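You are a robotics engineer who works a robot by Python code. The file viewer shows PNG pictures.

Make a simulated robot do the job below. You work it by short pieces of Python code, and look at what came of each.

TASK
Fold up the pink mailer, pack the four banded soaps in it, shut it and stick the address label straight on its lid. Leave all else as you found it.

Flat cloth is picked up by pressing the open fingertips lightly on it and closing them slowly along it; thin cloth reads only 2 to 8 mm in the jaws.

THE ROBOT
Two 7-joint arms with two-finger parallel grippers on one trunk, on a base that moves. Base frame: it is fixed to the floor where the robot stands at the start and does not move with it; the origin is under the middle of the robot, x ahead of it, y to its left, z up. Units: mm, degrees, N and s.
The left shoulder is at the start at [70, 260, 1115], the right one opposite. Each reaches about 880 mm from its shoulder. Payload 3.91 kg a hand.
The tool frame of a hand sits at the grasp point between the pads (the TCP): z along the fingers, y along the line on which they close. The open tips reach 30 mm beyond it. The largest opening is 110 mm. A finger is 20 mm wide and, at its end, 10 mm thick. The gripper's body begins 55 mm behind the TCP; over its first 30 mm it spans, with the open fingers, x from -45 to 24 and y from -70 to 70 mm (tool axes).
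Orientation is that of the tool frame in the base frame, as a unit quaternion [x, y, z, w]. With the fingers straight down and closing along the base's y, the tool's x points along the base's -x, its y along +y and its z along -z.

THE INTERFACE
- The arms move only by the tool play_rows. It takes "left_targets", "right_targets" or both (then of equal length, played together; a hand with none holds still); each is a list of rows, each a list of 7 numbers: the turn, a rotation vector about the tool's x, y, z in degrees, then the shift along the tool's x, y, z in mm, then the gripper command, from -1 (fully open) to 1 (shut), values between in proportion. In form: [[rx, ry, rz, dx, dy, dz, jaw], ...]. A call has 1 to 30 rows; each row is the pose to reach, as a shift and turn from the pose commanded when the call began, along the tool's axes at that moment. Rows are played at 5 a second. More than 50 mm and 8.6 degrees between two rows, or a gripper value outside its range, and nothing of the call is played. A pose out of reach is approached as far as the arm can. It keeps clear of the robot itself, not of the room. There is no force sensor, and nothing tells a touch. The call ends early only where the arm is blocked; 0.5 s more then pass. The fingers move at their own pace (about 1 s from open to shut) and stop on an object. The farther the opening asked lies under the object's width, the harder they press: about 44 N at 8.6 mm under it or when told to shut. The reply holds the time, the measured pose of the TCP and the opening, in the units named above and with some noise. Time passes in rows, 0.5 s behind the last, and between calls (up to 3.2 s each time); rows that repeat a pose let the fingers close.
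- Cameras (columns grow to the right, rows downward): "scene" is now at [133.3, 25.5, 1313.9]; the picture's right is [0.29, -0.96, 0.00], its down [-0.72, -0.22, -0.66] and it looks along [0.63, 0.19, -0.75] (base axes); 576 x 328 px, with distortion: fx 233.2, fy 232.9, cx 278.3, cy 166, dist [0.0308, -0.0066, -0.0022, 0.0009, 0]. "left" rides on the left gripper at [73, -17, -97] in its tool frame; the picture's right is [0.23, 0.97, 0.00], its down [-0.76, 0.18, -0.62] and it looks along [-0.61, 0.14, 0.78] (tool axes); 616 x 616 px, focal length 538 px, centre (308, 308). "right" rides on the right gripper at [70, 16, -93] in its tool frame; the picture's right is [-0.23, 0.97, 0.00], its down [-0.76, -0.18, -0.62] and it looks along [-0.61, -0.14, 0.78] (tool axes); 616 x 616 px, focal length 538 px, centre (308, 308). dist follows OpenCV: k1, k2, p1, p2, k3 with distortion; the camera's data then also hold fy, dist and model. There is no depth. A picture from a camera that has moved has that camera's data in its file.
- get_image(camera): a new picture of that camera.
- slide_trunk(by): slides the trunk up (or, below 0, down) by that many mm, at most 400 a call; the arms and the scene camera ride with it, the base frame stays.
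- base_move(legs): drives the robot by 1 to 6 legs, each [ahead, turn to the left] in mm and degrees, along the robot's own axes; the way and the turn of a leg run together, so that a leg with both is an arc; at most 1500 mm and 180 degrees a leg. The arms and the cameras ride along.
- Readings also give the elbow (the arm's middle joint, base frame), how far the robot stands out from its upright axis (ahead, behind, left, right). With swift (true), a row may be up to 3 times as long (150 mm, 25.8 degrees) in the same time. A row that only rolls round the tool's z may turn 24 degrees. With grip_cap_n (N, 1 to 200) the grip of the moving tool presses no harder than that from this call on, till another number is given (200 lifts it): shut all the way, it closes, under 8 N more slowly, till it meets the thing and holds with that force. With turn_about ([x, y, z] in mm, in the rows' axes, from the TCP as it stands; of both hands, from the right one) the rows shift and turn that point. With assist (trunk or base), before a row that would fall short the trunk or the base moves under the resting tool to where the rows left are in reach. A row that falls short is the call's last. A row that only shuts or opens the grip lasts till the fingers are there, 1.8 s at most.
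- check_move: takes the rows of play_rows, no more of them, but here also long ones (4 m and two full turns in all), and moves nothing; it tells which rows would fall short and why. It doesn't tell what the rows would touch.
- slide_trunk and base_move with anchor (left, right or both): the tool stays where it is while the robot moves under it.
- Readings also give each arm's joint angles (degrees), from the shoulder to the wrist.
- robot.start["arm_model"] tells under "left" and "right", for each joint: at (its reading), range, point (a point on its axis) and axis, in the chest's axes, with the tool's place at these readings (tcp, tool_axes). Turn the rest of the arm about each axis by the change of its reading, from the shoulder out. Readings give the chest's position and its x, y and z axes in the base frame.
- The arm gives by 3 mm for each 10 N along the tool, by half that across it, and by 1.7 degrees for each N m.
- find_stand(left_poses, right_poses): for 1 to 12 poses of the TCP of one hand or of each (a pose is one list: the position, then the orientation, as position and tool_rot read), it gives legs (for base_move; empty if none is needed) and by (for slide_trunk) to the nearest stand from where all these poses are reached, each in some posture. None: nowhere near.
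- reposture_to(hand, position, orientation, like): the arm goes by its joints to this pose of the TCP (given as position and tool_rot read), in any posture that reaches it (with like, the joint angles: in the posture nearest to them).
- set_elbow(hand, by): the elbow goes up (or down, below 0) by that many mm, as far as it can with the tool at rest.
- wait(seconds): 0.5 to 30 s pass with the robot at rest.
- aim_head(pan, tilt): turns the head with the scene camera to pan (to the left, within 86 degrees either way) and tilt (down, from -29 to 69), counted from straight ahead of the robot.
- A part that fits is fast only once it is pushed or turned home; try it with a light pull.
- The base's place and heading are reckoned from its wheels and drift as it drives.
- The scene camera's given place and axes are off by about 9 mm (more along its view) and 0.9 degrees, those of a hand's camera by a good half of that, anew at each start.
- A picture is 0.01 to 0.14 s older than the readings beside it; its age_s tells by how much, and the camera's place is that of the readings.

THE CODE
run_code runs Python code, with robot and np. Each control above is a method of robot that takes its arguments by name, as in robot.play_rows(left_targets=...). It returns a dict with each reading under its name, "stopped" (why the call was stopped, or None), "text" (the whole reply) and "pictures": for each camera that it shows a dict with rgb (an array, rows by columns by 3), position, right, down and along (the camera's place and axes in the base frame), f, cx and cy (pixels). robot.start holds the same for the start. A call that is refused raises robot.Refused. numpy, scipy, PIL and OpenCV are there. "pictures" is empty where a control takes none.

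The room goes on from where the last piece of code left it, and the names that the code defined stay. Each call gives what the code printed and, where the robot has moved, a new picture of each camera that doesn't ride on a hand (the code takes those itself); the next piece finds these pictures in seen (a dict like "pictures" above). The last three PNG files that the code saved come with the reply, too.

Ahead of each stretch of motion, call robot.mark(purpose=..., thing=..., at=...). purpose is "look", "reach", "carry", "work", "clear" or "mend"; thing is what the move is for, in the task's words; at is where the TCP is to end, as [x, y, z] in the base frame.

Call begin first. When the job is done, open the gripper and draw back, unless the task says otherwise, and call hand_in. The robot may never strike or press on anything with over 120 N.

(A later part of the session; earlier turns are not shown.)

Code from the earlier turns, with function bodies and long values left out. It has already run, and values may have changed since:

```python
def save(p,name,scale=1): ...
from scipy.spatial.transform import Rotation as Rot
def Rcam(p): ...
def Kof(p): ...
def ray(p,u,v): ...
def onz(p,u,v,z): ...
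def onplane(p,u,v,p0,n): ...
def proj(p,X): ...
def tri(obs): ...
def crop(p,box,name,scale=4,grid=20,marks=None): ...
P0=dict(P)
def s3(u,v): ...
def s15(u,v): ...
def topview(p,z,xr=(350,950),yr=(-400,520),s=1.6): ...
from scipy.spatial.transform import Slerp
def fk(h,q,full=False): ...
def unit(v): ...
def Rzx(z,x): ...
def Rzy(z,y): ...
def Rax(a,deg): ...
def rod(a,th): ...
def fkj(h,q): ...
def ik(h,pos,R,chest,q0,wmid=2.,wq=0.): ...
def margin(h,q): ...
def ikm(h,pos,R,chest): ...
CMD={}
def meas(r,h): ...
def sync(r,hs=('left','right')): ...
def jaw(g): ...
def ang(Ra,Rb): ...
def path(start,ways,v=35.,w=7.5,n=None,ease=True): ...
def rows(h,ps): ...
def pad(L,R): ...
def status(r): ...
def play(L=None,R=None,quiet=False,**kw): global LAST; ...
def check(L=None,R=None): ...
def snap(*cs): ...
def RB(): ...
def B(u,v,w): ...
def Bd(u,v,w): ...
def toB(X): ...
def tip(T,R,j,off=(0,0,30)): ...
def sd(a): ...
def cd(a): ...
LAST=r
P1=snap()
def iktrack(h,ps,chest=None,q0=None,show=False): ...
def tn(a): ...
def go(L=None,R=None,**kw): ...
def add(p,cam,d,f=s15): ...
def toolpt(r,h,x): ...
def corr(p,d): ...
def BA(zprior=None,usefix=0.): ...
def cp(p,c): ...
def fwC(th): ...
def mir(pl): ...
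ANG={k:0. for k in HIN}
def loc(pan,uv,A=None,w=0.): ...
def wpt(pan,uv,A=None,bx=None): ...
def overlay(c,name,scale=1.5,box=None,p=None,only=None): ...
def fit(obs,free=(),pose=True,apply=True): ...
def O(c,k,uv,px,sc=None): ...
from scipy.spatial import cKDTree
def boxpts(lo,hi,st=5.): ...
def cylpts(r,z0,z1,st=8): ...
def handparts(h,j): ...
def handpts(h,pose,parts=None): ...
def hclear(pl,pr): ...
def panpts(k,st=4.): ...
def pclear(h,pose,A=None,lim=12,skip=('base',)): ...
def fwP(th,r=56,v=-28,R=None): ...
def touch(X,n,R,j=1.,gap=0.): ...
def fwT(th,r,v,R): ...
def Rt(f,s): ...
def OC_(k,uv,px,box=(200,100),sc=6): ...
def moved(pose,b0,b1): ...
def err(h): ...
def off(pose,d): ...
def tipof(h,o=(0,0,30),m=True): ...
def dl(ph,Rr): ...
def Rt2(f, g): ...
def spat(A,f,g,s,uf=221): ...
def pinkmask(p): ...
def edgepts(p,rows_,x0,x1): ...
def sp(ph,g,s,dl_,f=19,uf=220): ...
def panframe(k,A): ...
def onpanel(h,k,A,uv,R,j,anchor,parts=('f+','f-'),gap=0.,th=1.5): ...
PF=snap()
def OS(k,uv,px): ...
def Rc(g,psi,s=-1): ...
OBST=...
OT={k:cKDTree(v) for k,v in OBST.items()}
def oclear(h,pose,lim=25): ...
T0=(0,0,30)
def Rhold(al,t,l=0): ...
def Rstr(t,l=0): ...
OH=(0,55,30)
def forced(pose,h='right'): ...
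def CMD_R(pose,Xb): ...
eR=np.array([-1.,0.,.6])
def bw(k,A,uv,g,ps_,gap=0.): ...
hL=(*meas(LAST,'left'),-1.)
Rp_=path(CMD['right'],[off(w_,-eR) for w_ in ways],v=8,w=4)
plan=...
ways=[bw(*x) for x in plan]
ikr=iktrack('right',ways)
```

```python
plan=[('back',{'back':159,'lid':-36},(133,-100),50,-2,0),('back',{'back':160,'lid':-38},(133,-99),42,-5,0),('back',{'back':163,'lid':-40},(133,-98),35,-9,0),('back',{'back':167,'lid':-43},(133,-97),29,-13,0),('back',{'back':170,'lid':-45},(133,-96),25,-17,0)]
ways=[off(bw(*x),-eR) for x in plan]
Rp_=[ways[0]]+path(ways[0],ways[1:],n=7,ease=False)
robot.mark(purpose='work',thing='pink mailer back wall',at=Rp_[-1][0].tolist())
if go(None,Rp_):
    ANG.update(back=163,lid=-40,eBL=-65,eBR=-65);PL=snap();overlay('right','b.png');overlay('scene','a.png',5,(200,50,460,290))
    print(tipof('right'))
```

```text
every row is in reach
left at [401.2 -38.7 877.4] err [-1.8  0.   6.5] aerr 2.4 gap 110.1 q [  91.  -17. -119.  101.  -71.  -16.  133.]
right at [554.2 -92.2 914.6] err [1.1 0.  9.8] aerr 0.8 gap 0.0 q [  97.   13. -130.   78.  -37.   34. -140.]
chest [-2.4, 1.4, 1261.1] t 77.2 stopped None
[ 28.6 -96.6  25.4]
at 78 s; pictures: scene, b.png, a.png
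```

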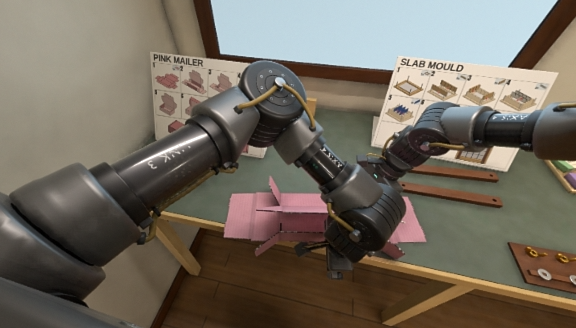

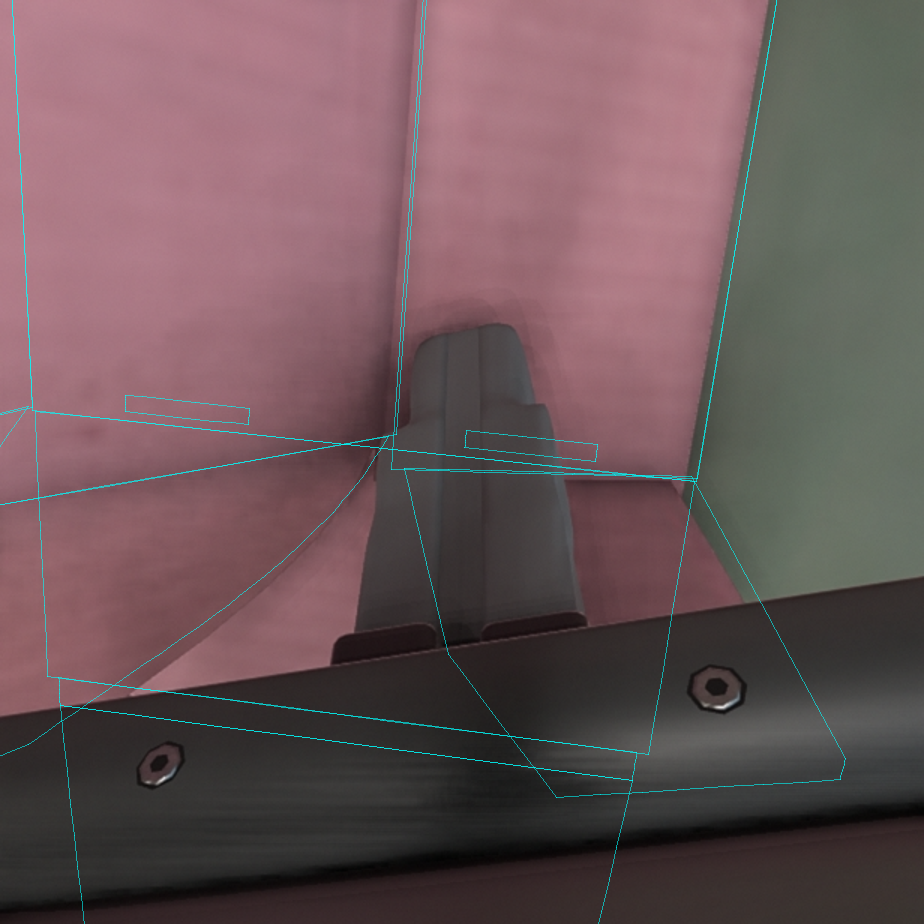

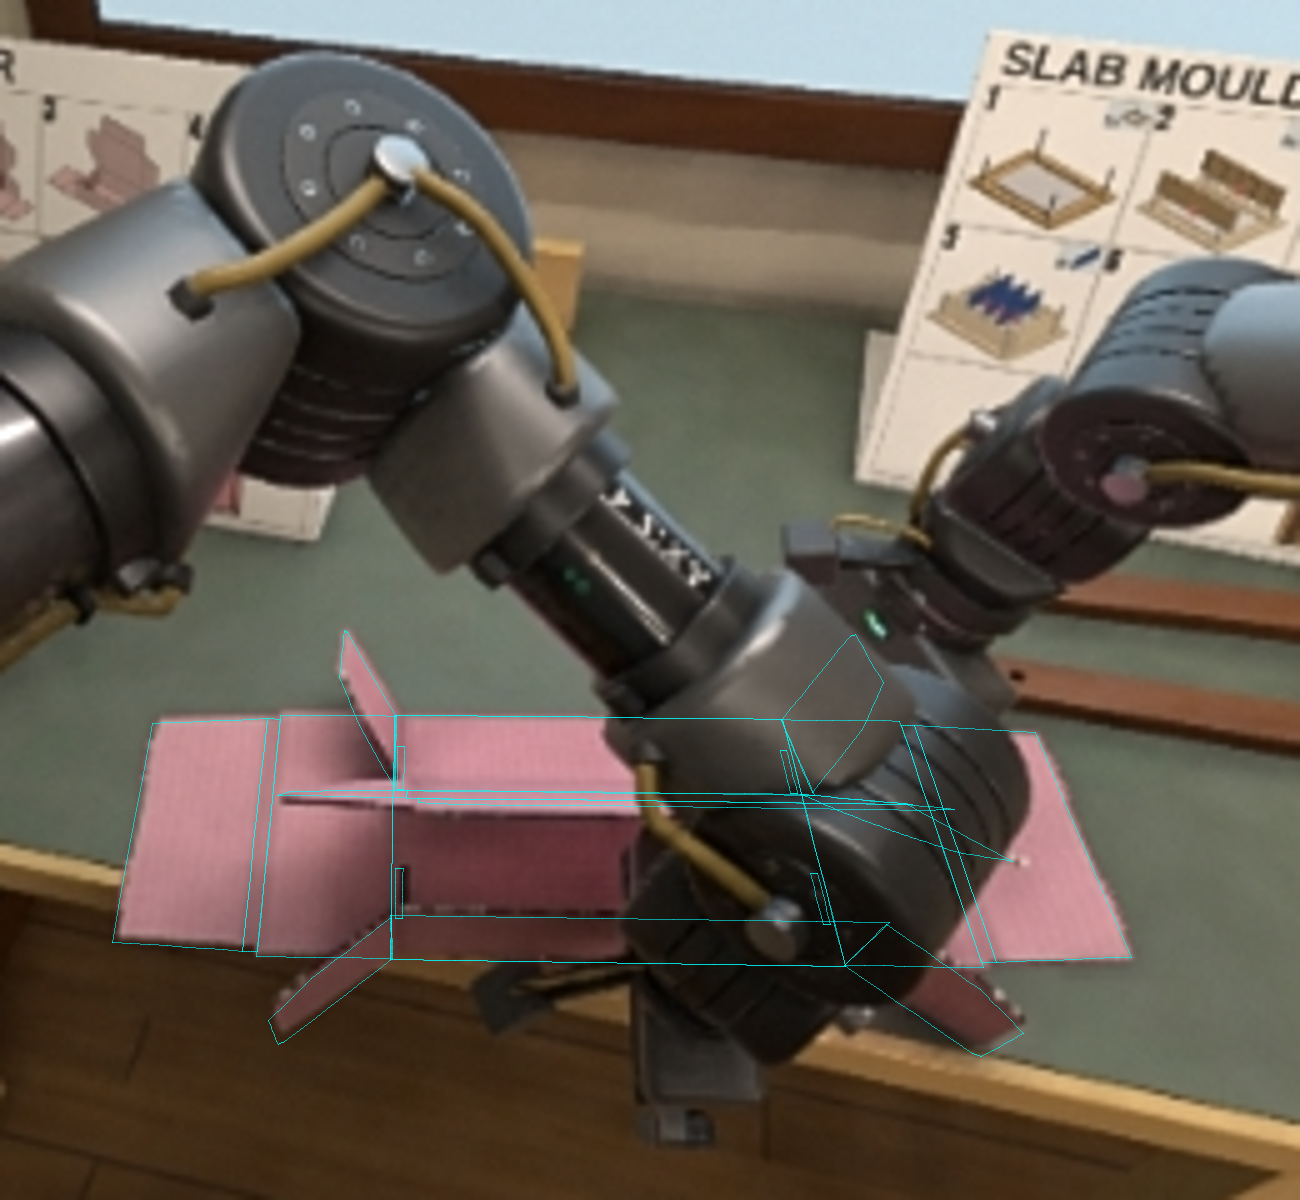

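```python
plan=[('back',{'back':150,'lid':-28},(133,-98),33,-14,0),('back',{'back':130,'lid':-20},(133,-101),47,-12,0),('back',{'back':110,'lid':-20},(133,-104),59,-10,0),('back',{'back':92,'lid':-20},(133,-107),66,-7,0),('back',{'back':77,'lid':-20},(131,-112),68,-4,2)]
ways=[off(bw(*x),-eR) for x in plan];ikr=iktrack('right',ways)
for wv,x,q in zip(ways,plan,ikr): print(x[1],toB(wv[0]+wv[1]@T0),q[1],pclear('right',wv,{**x[1],'eBR':-5},lim=9),oclear('right',wv,15))
Rp_=path(CMD['right'],ways,v=11,w=5.5)
robot.mark(purpose='clear',thing='pink mailer back wall',at=Rp_[-1][0].tolist())
if go(None,Rp_):
    ANG.update(back=79,lid=-20,eBL=-32,eBR=-5);PM=snap();overlay('right','b.png');overlay('scene','a.png',5,(200,50,460,290))
    print(tipof('right'))
```

```text
{'back': 150, 'lid': -28} [ 37.5 -98.3  35.3] 0.0 {'f+/back': 6.4, 'f-/back': 2.4, 'f-/lid': 8.6, 'f-/eBR': 8.5} {}
{'back': 130, 'lid': -20} [  54.3 -101.3   49.2] 0.0 {'f-/back': 2.2, 'f-/eBR': 6.4} {}
{'back': 110, 'lid': -20} [  73.  -104.3   54.9] 0.0 {'f-/back': 2.4, 'f-/lid': 7.4, 'f-/eBR': 4.3, 'f-/dR': 8.9} {}
{'back': 92, 'lid': -20} [  89.3 -107.3   54.2] 0.0 {'f-/back': 2.8, 'f-/lid': 4.3, 'f-/eBR': 0.3, 'f-/dR': 5.5} {}
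{'back': 77, 'lid': -20} [ 106.7 -112.3   46.9] 0.1 {'f-/back': 4.7, 'f-/eBR': 0.6} {}
every row is in reach
left at [401.3 -38.9 877.5] err [-1.7 -0.2  6.6] aerr 2.3 gap 110.1 q [  90.  -17. -119.  101.  -71.  -16.  133.]
right at [ 634.4 -101.   922.1] err [-2.2 -0.2  2. ] aerr 0.3 gap 0.0 q [  73.    8. -117.   22.  -18.   87. -136.]
chest [-1.8, -0.3, 1263.3] t 80.9 stopped None
[ 104.6 -111.8   49. ]
at 81 s; pictures: scene, b.png, a.png
```

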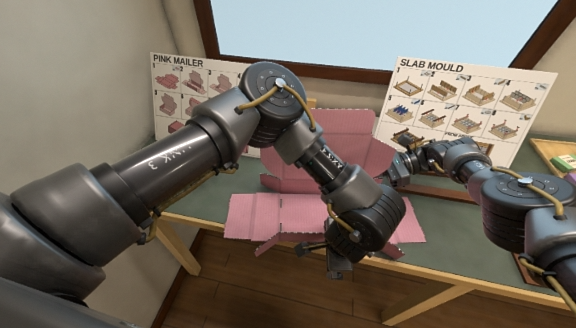

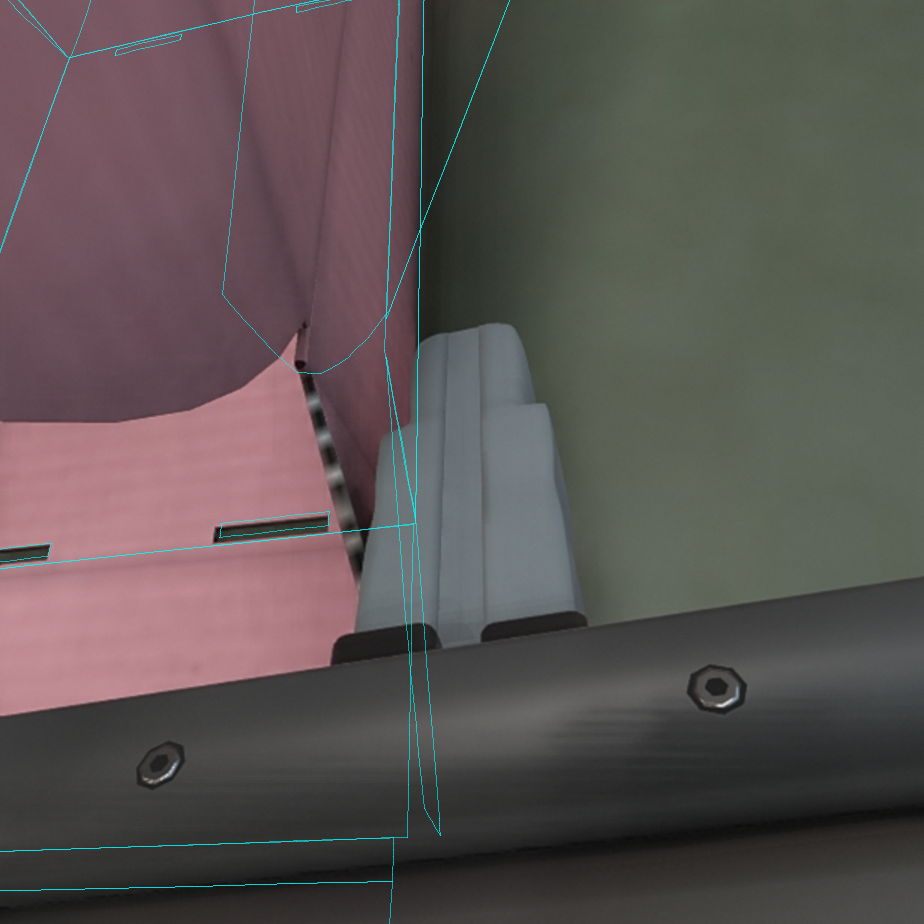

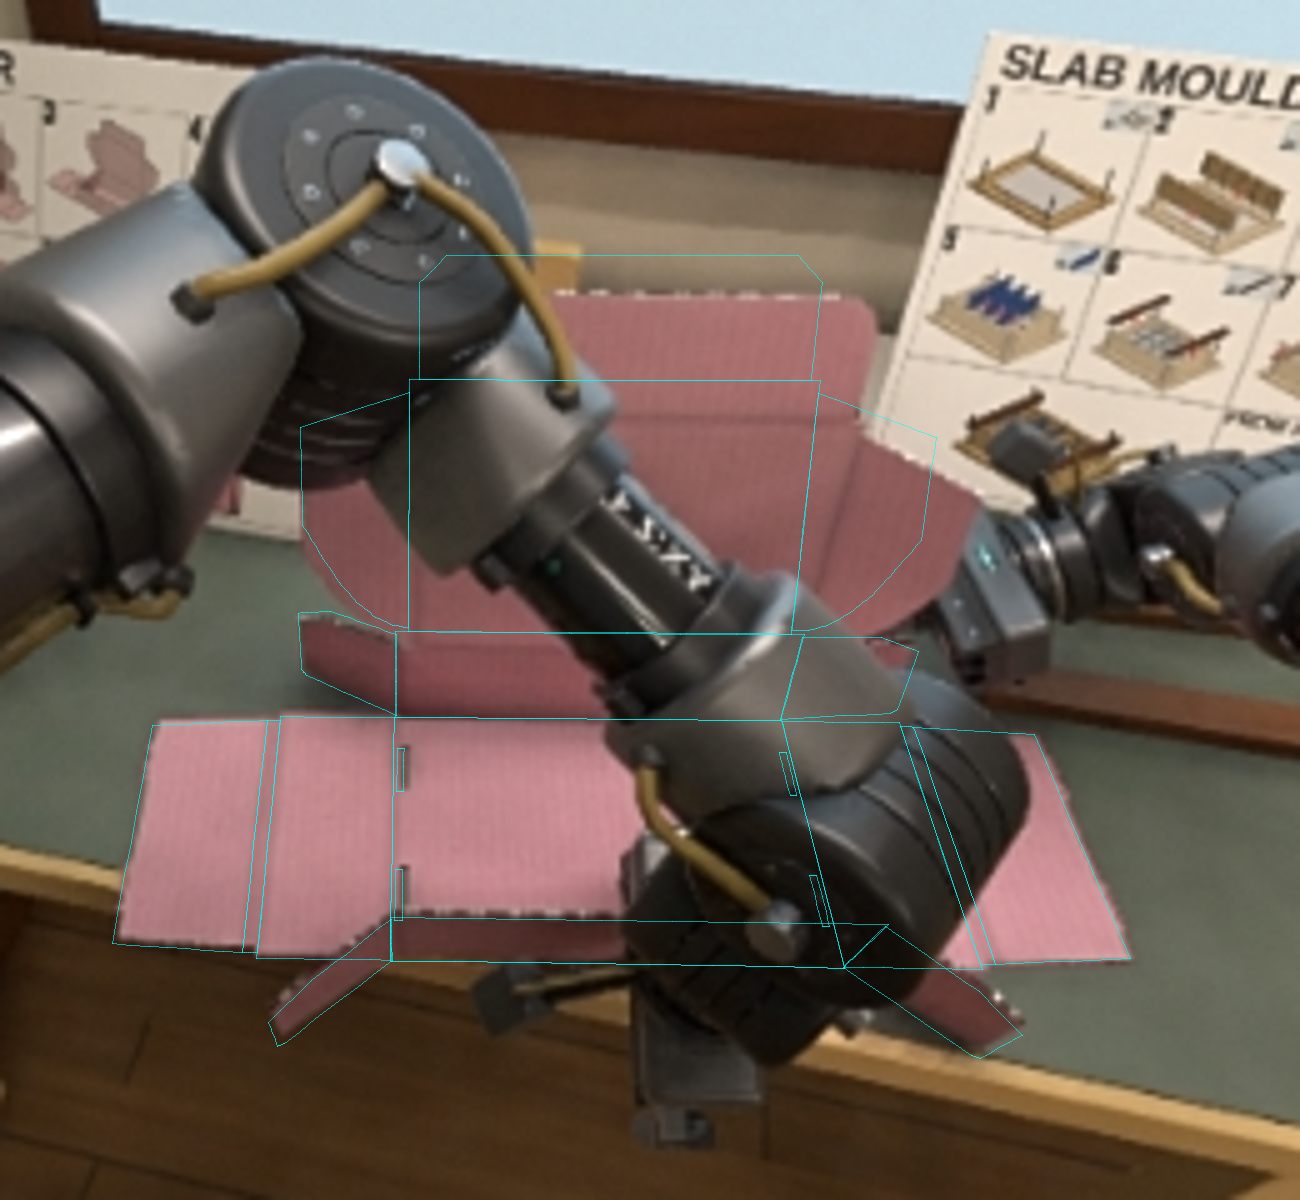

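```python
ANG.update(back=92,lid=-12,eBL=-32,eBR=-15)
fit([O('right','dR',(150,-111),(304,327)),O('right','back',(147.5,-118.4),(299,364)),O('right','base',(25.5,-115),(215,535)),O('right','base',(55.5,-115),(329,521)),O('right','base',(-25.5,-115),(50,553)),O('right','dR',(193.6,-161),(115,422)),O('right','dR',(177.5,-151),(190,409)),O('right','eBR',(143.5,-152),(345,520)),OS('iL',(-70.7,267.5),(118,941)),OS('iL',(70.7,267.5),(160,720)),OS('iR',(-70.7,-267),(1131,960)),OS('tuck',(294,-111),(866,419)),OS('dR',(267.5,-171.4),(978,497)),OS('eBL',(130,190.5),(300,619)),OS('eBL',(83,190.5),(302,672))],free=('lid','back','eBL','eBR','dR'))
print(tipof('right'),pclear('right',(*meas(LAST,'right'),1.)),tipof('left',OH))
overlay('right','b.png');overlay('scene','a.png',5,(200,50,460,290))
```

```text
pose [493.    2.2 862. ] 16.47 {'lid': -17.0, 'back': 91.6, 'eBL': -31.0, 'eBR': -14.8, 'dR': 10.9} res [ 4.5  1.5  3.8  0.5  1.   0.3 10.6  9.6  1.1  1.8  0.7  2.5  4.6  1.   1.6]
[ 104.5 -111.2   49. ] {'f-/eBR': 2.9} [-38.7 -15.3   1. ]
at 81 s; pictures: b.png, a.png
```

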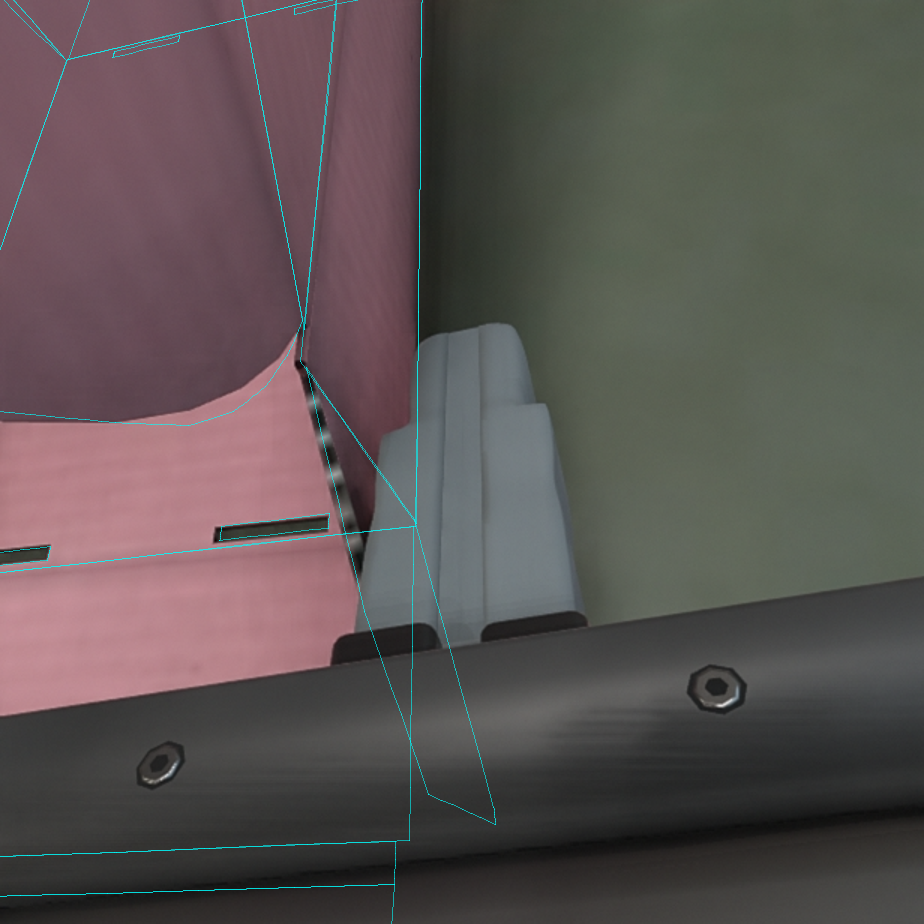

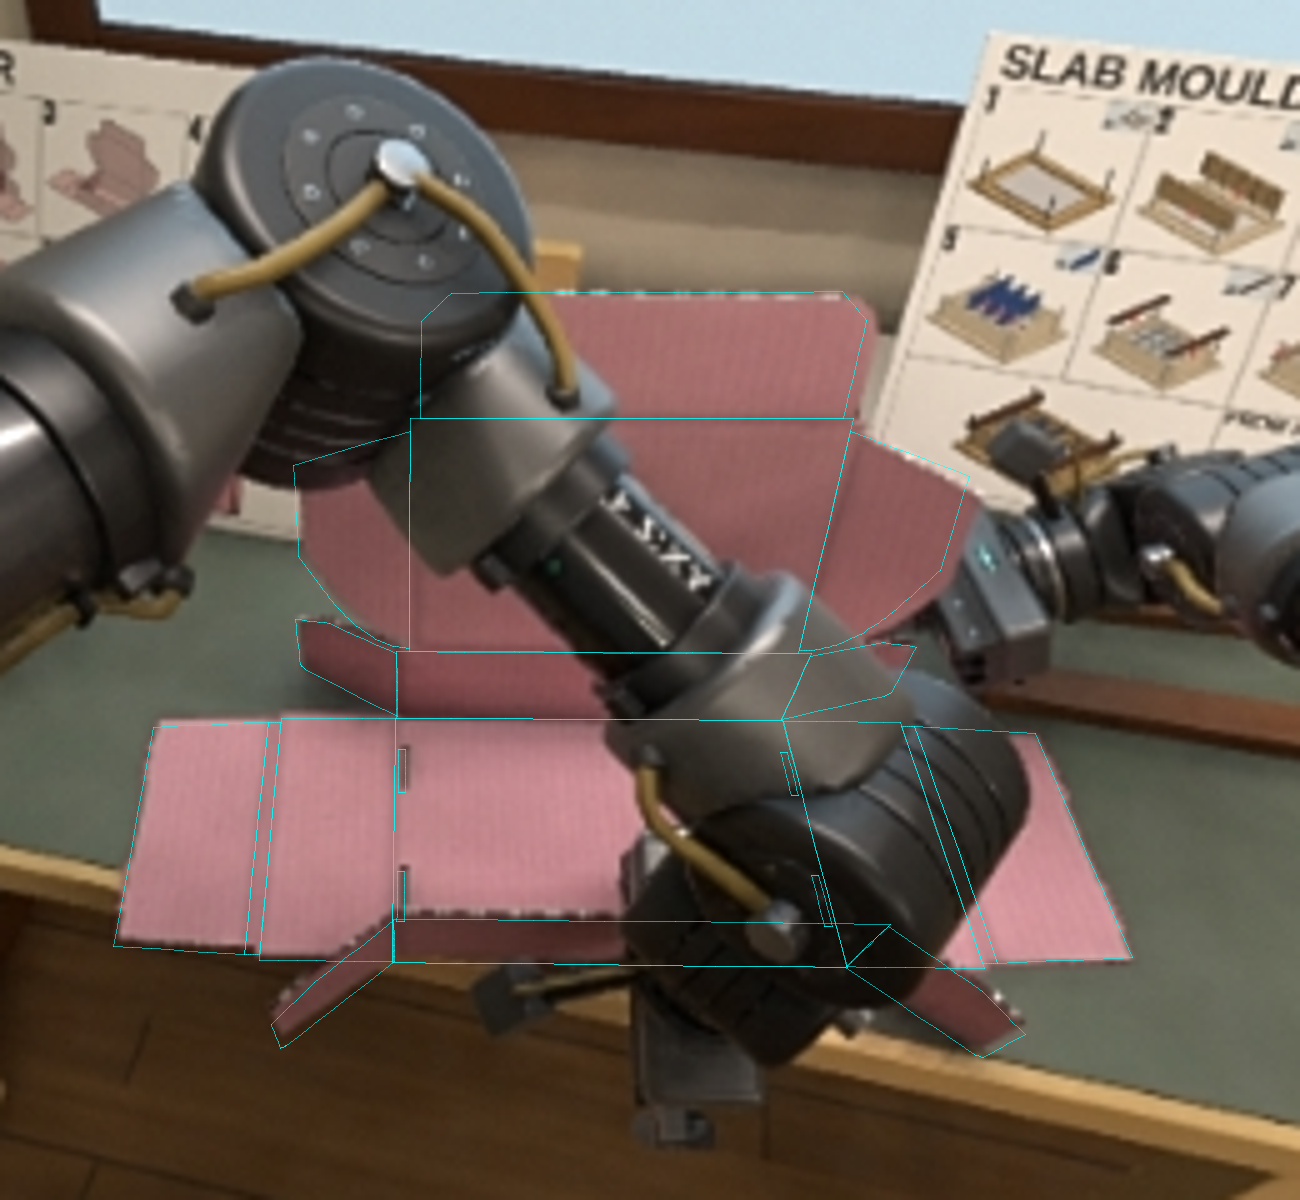

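```python
ANG.update(back=90,lid=-16,dR=22,eBR=-25,eBL=-31,front=84)
def Rs(f,g,s): return RB()@Rax([0,-1,0],f)@Rax([1,0,0],-s*g)@Rzx([0,0,-1],[1,0,0])
def slerp(a,b,t): return Slerp([0,1],Rot.from_matrix([a,b]))(t).as_matrix()
def report(Lp,Rp,lim=8,A=None,every=1):
    hl=(*meas(LAST,'left'),CMD['left'][2]);hr=(*meas(LAST,'right'),CMD['right'][2])
    L2,R2=pad(Lp,Rp);n=len(L2 or R2)
    for i in range(0,n,every):
        a=L2[i] if L2 else hl;b=R2[i] if R2 else hr;hc=hclear(a,b)
        o={'L':{**pclear('left',a,A,lim),**oclear('left',a,15)} if L2 else {},'R':{**pclear('right',b,A,lim),**oclear('right',b,15)} if R2 else {}}
        if hc[0]<25 or o['L'] or o['R']:print(i,hc if hc[0]<25 else '',{k:v for k,v in o.items() if v})
    print('rows',len(Lp or []),len(Rp or []))
OBST['disp']=boxpts((480,392,860),(650,560,965),8);OT['disp']=cKDTree(OBST['disp'])
RF_=Rs(0,0,1)
holdR=tip(B(-27,-72,-8),RF_,jaw(62))
Rr0=CMD['right'][1]
Rp_=path(CMD['right'],[tip(B(116,-170,68),Rr0,1.),tip(B(80,-225,100),slerp(Rr0,RF_,.2),1.),tip(B(-5,-165,112),slerp(Rr0,RF_,.7),.4),tip(B(-27,-85,85),RF_,jaw(62)),tip(B(-27,-72,8),RF_,jaw(62))],v=30,w=7.4)
Rp_+=path(Rp_[-1],[holdR],v=5.5,ease=False)
def earL(k,e,r,w,R,gap=0.,A={},h='left'):
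    s=1 if k[2]=='L' else -1;u=(-1 if k[1]=='F' else 1)*(78.6+w)
    return onpanel(h,k,{**A,k:e},(u,s*(118+r)),R,1.,T0,gap=gap)
Re=Rs(0,8,1);st=earL('eFL',-38,52,32,Re,gap=8)
Rl0=CMD['left'][1]
Lp_=path(CMD['left'],[tip(B(-44,-12,85),Rl0,-1.,OH),tip(B(-105,60,112),slerp(Rl0,Re,.45),-.2),off(st,(0,0,62)),st],v=28,w=7.4)
print(toB(st[0]+st[1]@T0));report(Lp_,Rp_);print(iktrack('left',Lp_)[-1],iktrack('right',Rp_)[-1]);c=check(Lp_,Rp_)
```

```text
[-138.2  139.8   25.9]
0  {'R': {'f-/eBR': 0.6}}
1  {'R': {'f-/eBR': 1.1}}
2  {'R': {'f-/eBR': 3.1}}
24  {'R': {'f+/oR': 6.7}}
25  {'R': {'f+/oR': 6.2, 'cam/lid': 6.8}}
26  {'R': {'f+/oR': 6.2, 'cam/lid': 5.7}}
rows 21 27
(array([  94.9,   10.5, -120.2,  136.9,  -59.7,  -23.2,   45.7]), 0.1, 0.0, 7.133777596480087) (array([  91.7,    6.8, -117.9,   94.4,  -62.2,   -0.4,  -19.4]), 0.0, 0.0, 21.775480514034477)
right hand would fall short: row 2, 3 (row 2: the arm is stretched; short by 18.0 mm and 0.0 degrees; another posture of the arm reaches the last pose; with assist the robot looks for a place from which the rows are in reach)
at 81 s; pictures: scene
```

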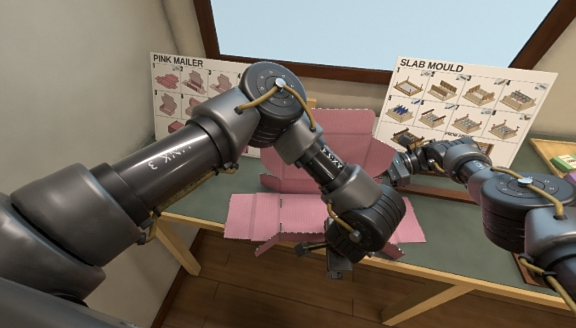

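```python
holdR=tip(B(-33,-70,-8),RF_,jaw(62))
Rp_=path(CMD['right'],[tip(B(105,-155,66),Rc(66,5),1.),tip(B(88,-212,92),Rc(58,20),1.),tip(B(-5,-170,112),slerp(Rc(58,20),RF_,.65),.4),tip(B(-33,-85,88),RF_,jaw(62)),tip(B(-33,-70,8),RF_,jaw(62))],v=30,w=7.4)
Rp_+=path(Rp_[-1],[holdR],v=5.5,ease=False)
Lp_=path(CMD['left'],[tip(B(-44,-12,85),Rl0,-1.,OH),tip(B(-105,60,112),slerp(Rl0,Re,.45),-.2),off(st,(0,0,62)),st],v=28,w=7.)
report(Lp_,Rp_)
robot.mark(purpose='reach',thing='pink mailer front left ear',at=st[0].tolist())
if go(Lp_,Rp_):
    PN=snap();overlay('left','b.png');overlay('scene','a.png',5,(200,50,460,290));overlay('right','c.png')
```

```text
0  {'R': {'f+/eBR': 6.2, 'f-/eBR': 0.4}}
1  {'R': {'f+/eBR': 3.5, 'f-/eBR': 0.8}}
2  {'R': {'f+/eBR': 3.5, 'f-/eBR': 3.5}}
rows 22 25
every row is in reach
left at [319.6 100.5 916.1] err [-0.1 -0.5 -1.5] aerr 0.5 gap 0.2 q [  92.   12. -117.  137.  -64.  -24.   46.]
right at [482.  -75.6 893.2] err [ 0.8 -1.3  9.2] aerr 0.3 gap 61.8 q [  90.    8. -114.   96.  -66.   -2.  -19.]
chest [-1.7, 0.3, 1265.1] t 86.8 stopped None
at 87 s; pictures: scene, b.png, a.png, c.png
```

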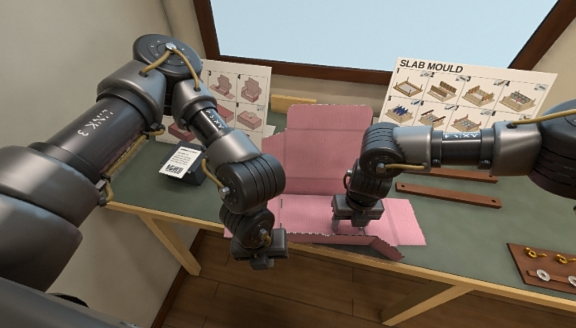

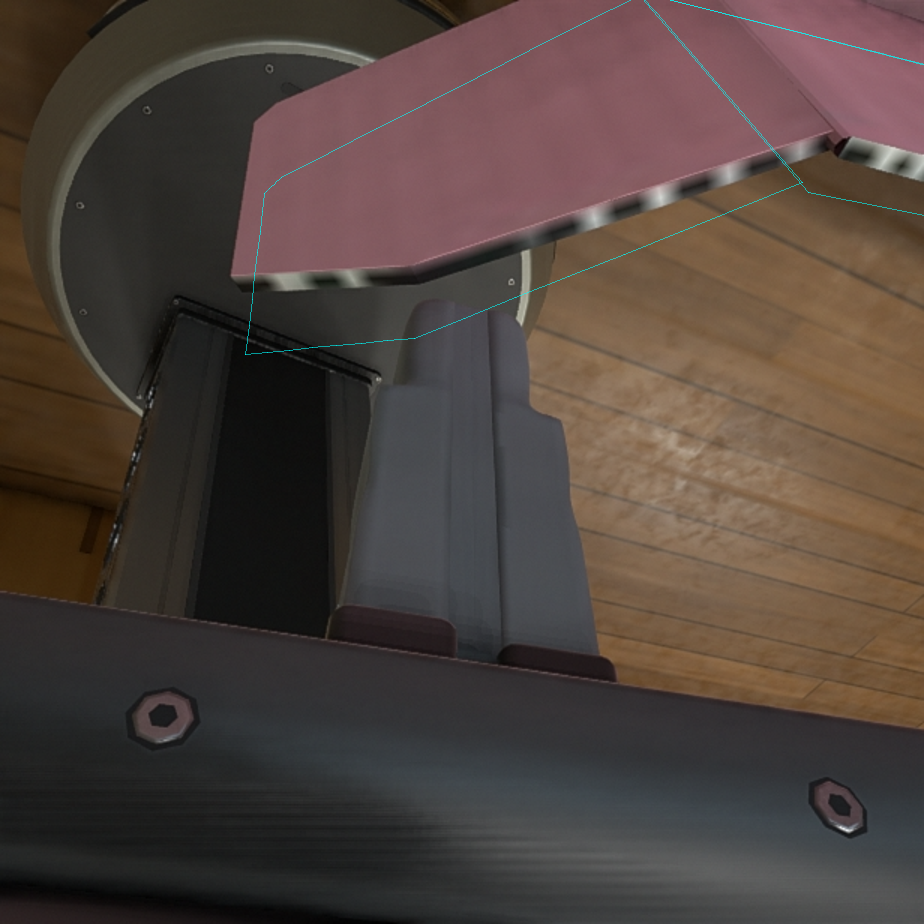

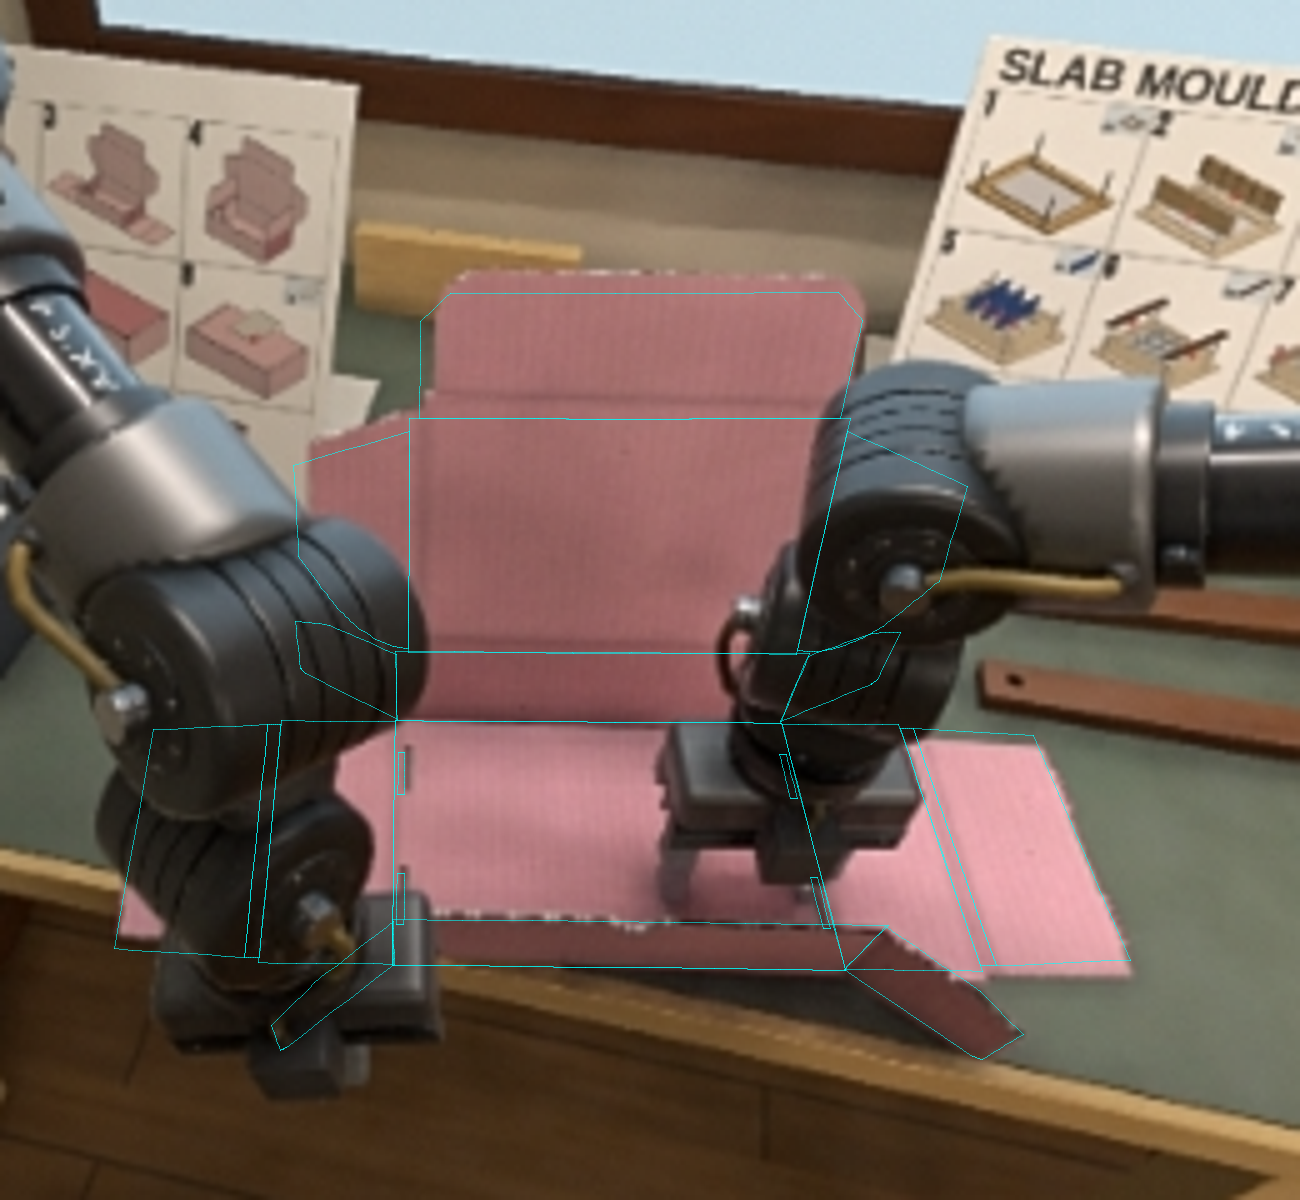

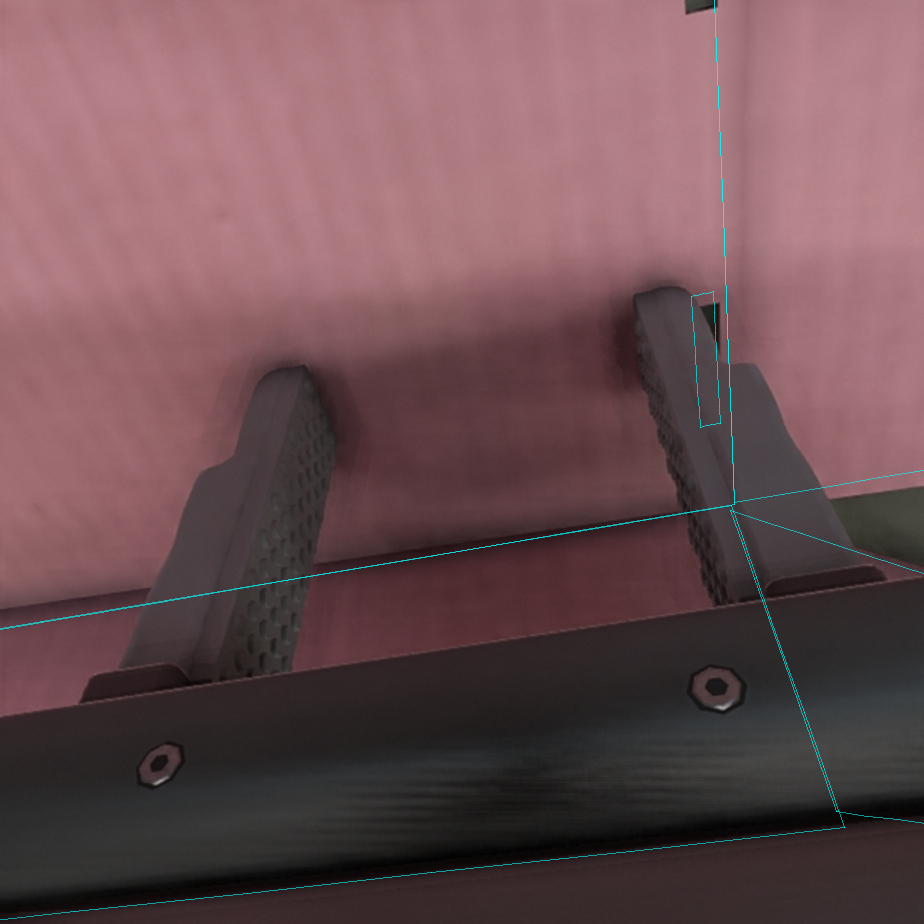

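```python
fit([O('left','eFL',(-145.5,118),(830,132)),O('left','eFL',(-142.5,165),(412,264)),O('left','eFL',(-129.5,190),(232,274)),O('left','eFL',(-83,190),(254,124)),O('left','eFL',(-80,187),(277,103)),O('right','base',(25.5,-115),(700,11)),O('right','base',(-25.5,-115),(709,305)),OS('iR',(-70.7,-267),(1133,976)),OS('iR',(70.7,-267),(1040,745)),OS('tuck',(294,111),(420,391)),OS('dL',(267.5,171.4),(313,441)),OS('back',(147.5,0),(600,640)),OS('base',(40,115),(407,768))],free=('lid','back','eFL','front'))
es=[-25,0,30,60,90,120,145,168]
def Rear(e): return Rs(0,8+np.clip(e,0,170)/170*12,1)
ways=[earL('eFL',e,50,32,Rear(e)) for e in es]
ways.append(earL('eFL',172,50,32,Rear(170),A={'front':ANG['front']-12}))
hR=(*meas(LAST,'right'),jaw(62))
for e,wv in zip(es+[172],ways): print(e,toB(wv[0]+wv[1]@T0),pclear('left',wv,{'eFL':e},lim=9),hclear(wv,hR))
```

```text
pose [495.7  -1.  862. ] 14.16 {'lid': -12.4, 'back': 82.9, 'eFL': -35.2, 'front': 83.2} res [ 0.8  1.3  1.3  1.1  5.8 17.6  5.7  0.6  1.5  1.6  0.6  2.4  0.9]
-25 [-122.   154.6   27. ] {'f+/eFL': 6.2, 'f-/eFL': 1.2} (99.9, 'body', 'body')
0 [-97.7 168.   29.9] {'f+/eFL': 1.5, 'f-/eFL': 2.2} (111.5, 'body', 'body')
30 [-73.2 170.4  32.9] {'f+/eFL': 1.9} (116.8, 'body', 'body')
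60 [-47.5 157.   36. ] {'f+/eFL': 1.8} (106.7, 'body', 'body')
90 [-32.8 129.2  37.7] {'f+/eFL': 1.5} (83.3, 'body', 'body')
120 [-32.2 105.6  37.8] {'f+/eFL': 2.4} (65.0, 'body', 'body')
145 [-41.9  85.5  36.6] {'f+/eFL': 2.1, 'f-/eFL': 6.9} (49.1, 'body', 'body')
168 [-59.7  71.7  34.5] {'f+/eFL': 2.0, 'f-/eFL': 3.5} (39.1, 'body', 'body')
172 [-72.   70.   36.1] {'f+/front': 1.3, 'f+/eFL': 0.8, 'f-/front': 0.9, 'f-/eFL': 0.6} (38.1, 'body', 'body')
at 87 s; pictures: none, as the robot has not moved
```

```python
ways[-1]=earL('eFL',171,50,32,Rear(170),A={'front':ANG['front']-10})
Lp_=path(CMD['left'],ways,v=16)
robot.mark(purpose='work',thing='pink mailer front left ear',at=Lp_[-1][0].tolist())
if go(Lp_,None):
    ANG['eFL']=168;PO=snap('left');overlay('left','a.png')
    back_=[earL('eFL',e,50,32,Rear(e)) for e in(150,120,90,68)]
    Lp_=path(CMD['left'],back_,v=18)
    robot.mark(purpose='clear',thing='pink mailer front left ear',at=Lp_[-1][0].tolist())
    go(Lp_,None)
    ANG['eFL']=80;PP1=snap();overlay('left','b.png');overlay('scene','c.png',5,(200,50,460,290))
```

```text
every row is in reach
left at [410.6  61.7 927.6] err [2.1 1.5 1.2] aerr 1.0 gap 0.2 q [  89.   21. -110.  123.  -54.  -20.   20.]
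right at [481.3 -73.8 892.3] err [0.1 0.5 8.3] aerr 0.5 gap 62.1 q [  90.    8. -114.   96.  -66.   -2.  -19.]
chest [-2.0, 0.7, 1263.5] t 90.7 stopped None
every row is in reach
left at [415.8 140.4 929. ] err [-0.8 -0.7  1.1] aerr 0.6 gap 0.2 q [  92.   29. -113.  124.  -58.  -14.   15.]
right at [481.3 -73.7 892.2] err [0.1 0.6 8.2] aerr 0.4 gap 62.1 q [  90.    8. -114.   96.  -66.   -2.  -20.]
chest [-2.2, -0.4, 1266.3] t 92.8 stopped None
at 93 s; pictures: scene, a.png, b.png, c.png
```

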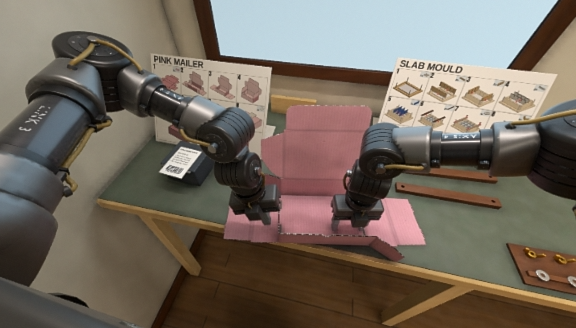

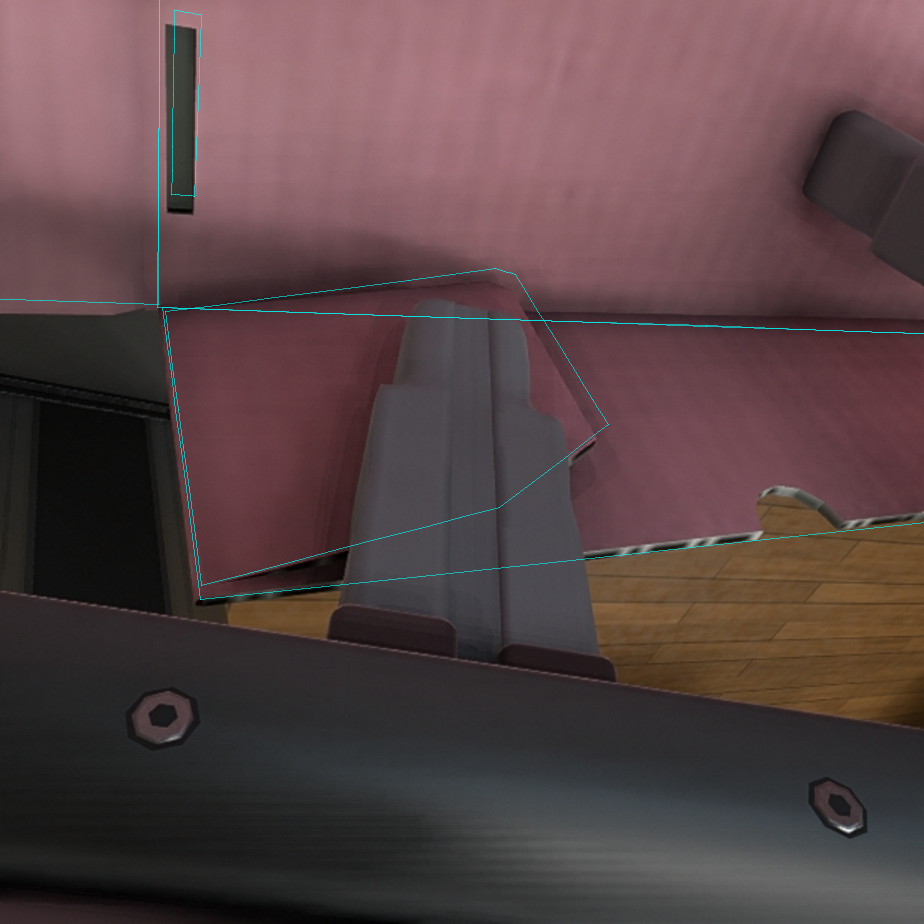

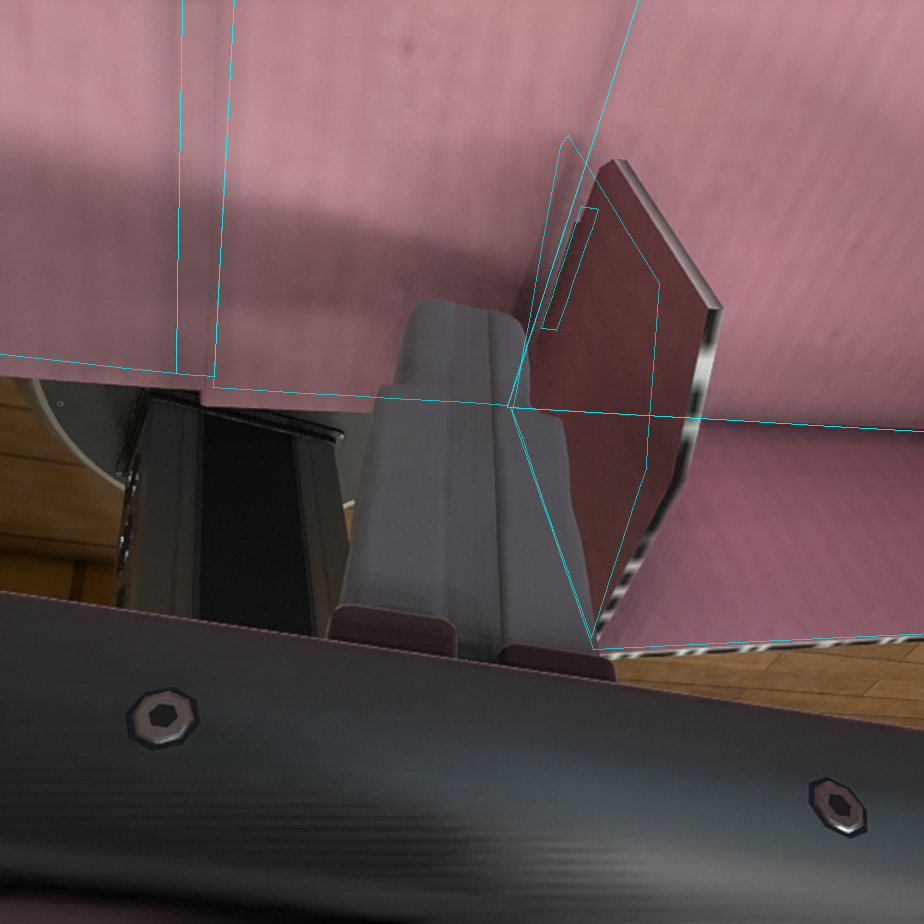

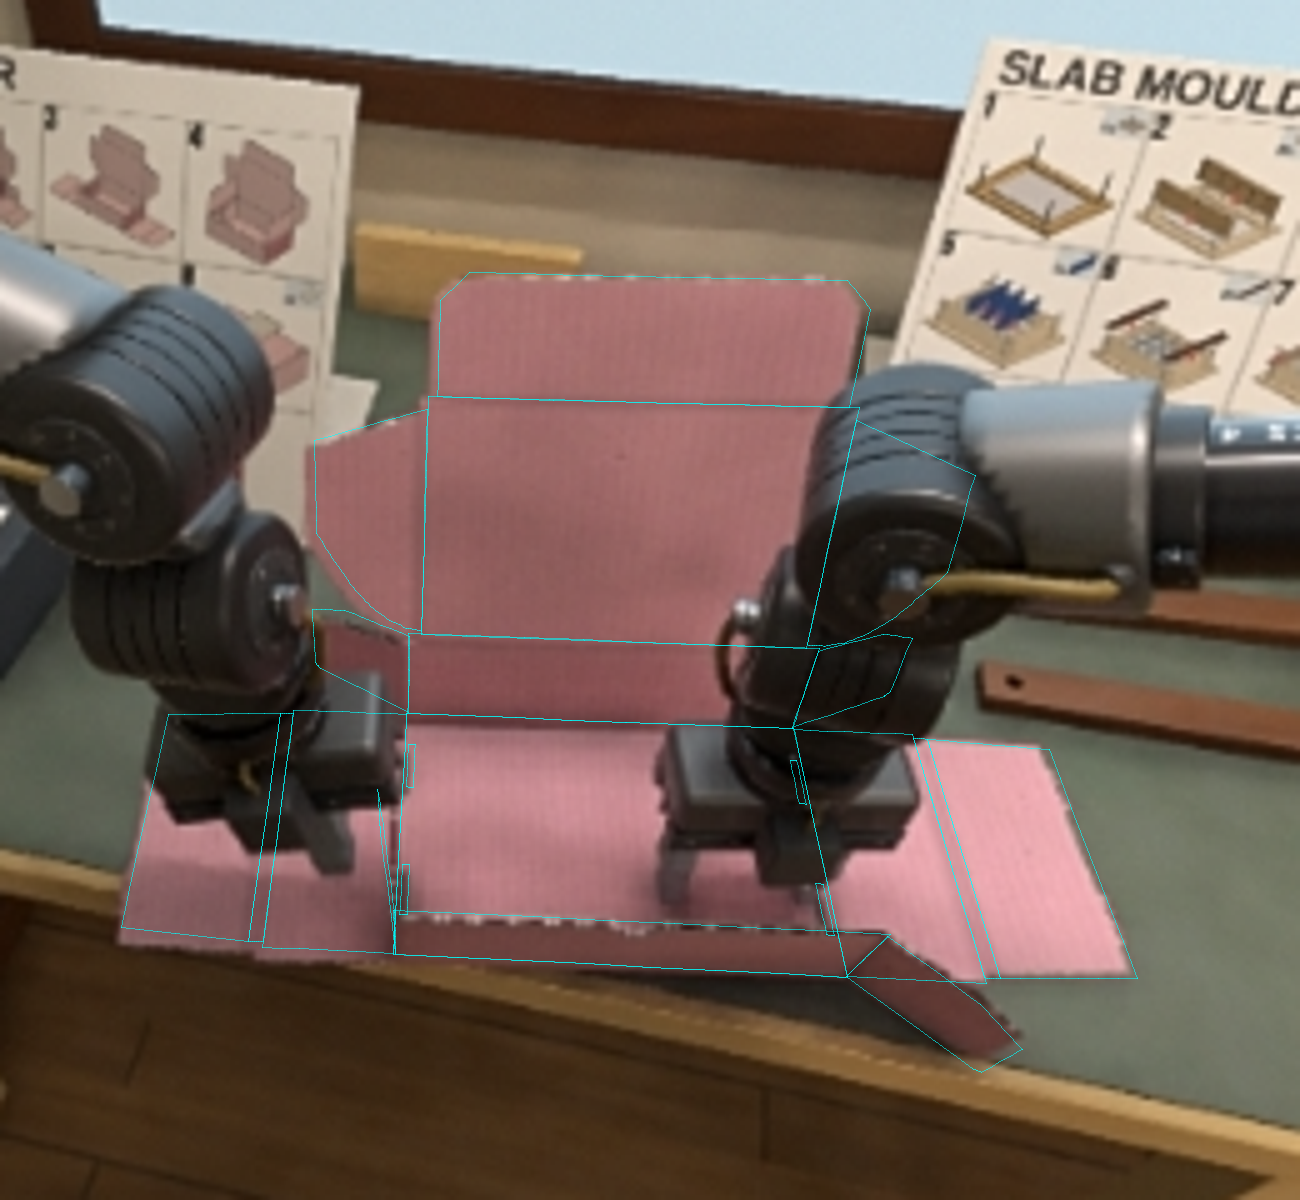

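```python
ANG['eFL']=88
fit([O('left','eFL',(-145.5,118),(598,640)),O('left','eFL',(-142.5,165),(685,478)),O('left','eFL',(-129.5,190),(720,309)),O('left','eFL',(-83,190),(622,160)),O('left','oL',(-78,190),(201,405)),OS('iR',(-70.7,-267),(1133,976)),OS('iR',(70.7,-267),(1040,745)),OS('iL',(-70.7,267.5),(118,942)),OS('tuck',(294,111),(420,396)),OS('dL',(267.5,171.4),(309,444)),OS('back',(147.5,0),(600,643))],free=('lid','back','eFL','front'))
s0=cp(P0['scene'],'scene');s1=cp(P1['scene'],'scene');l1=cp(P1['left'],'left');l0=cp(P0['left'],'left');rF=cp(PF['right'],'right')
print('bottom near',onz(s0,*s3(553,456),860),onz(s1,*s3(597,556),860),onz(rF,*s15(223,126),860))
print('bottom far',onz(s0,*s3(614,390),860),onz(s1,*s3(648,489),860),onz(l1,*s15(684,190),860),onz(l0,*s15(770,343),860))
print('top far right',tri([(s0,*s3(592,324)),(s1,*s3(634,443)),(l1,*s15(721,251))]))
print('label far right',tri([(s0,*s3(562,337)),(s1,*s3(603,455)),(l1,*s15(792,209))]))
print('label near right',tri([(s0,*s3(485,417)),(s1,*s3(543,535)),(rF,*s15(108,156))]))
print('label near left',tri([(s0,*s3(402,397)),(s1,*s3(474,515))]))
print('label far left',tri([(s0,*s3(489,320)),(s1,*s3(540,440))]))
crop(P0['scene'],(125,90,215,160),'a.png',14,10)
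```

```text
pose [494.5  -0.7 862. ] 15.31 {'lid': -14.5, 'back': 83.0, 'eFL': 90.1, 'front': 83.3} res [ 6.9  0.7  2.4  0.4 10.8  1.3  0.4  0.9  0.3  0.3  1.6]
bottom near [494.7 394.6 860. ] [494.4 394.  860. ] [493.  388.1 860. ]
bottom far [594.  387.6 860. ] [597.9 387.  860. ] [599.1 386.5 860. ] [600.8 386.8 860. ]
top far right (array([598. , 388.2, 934. ]), [3.2, 1.4, 1.9])
label far right (array([575.7, 411.1, 930.1]), [0.3, 1.4, 1.2])
label near right (array([459. , 409.1, 933.1]), [1.0, 1.0, 0.3])
label near left (array([462.2, 489.9, 931.5]), [0.2, 0.2])
label far left (array([571.5, 483.2, 936.1]), [1.2, 1.2])
at 93 s; pictures: a.png
```

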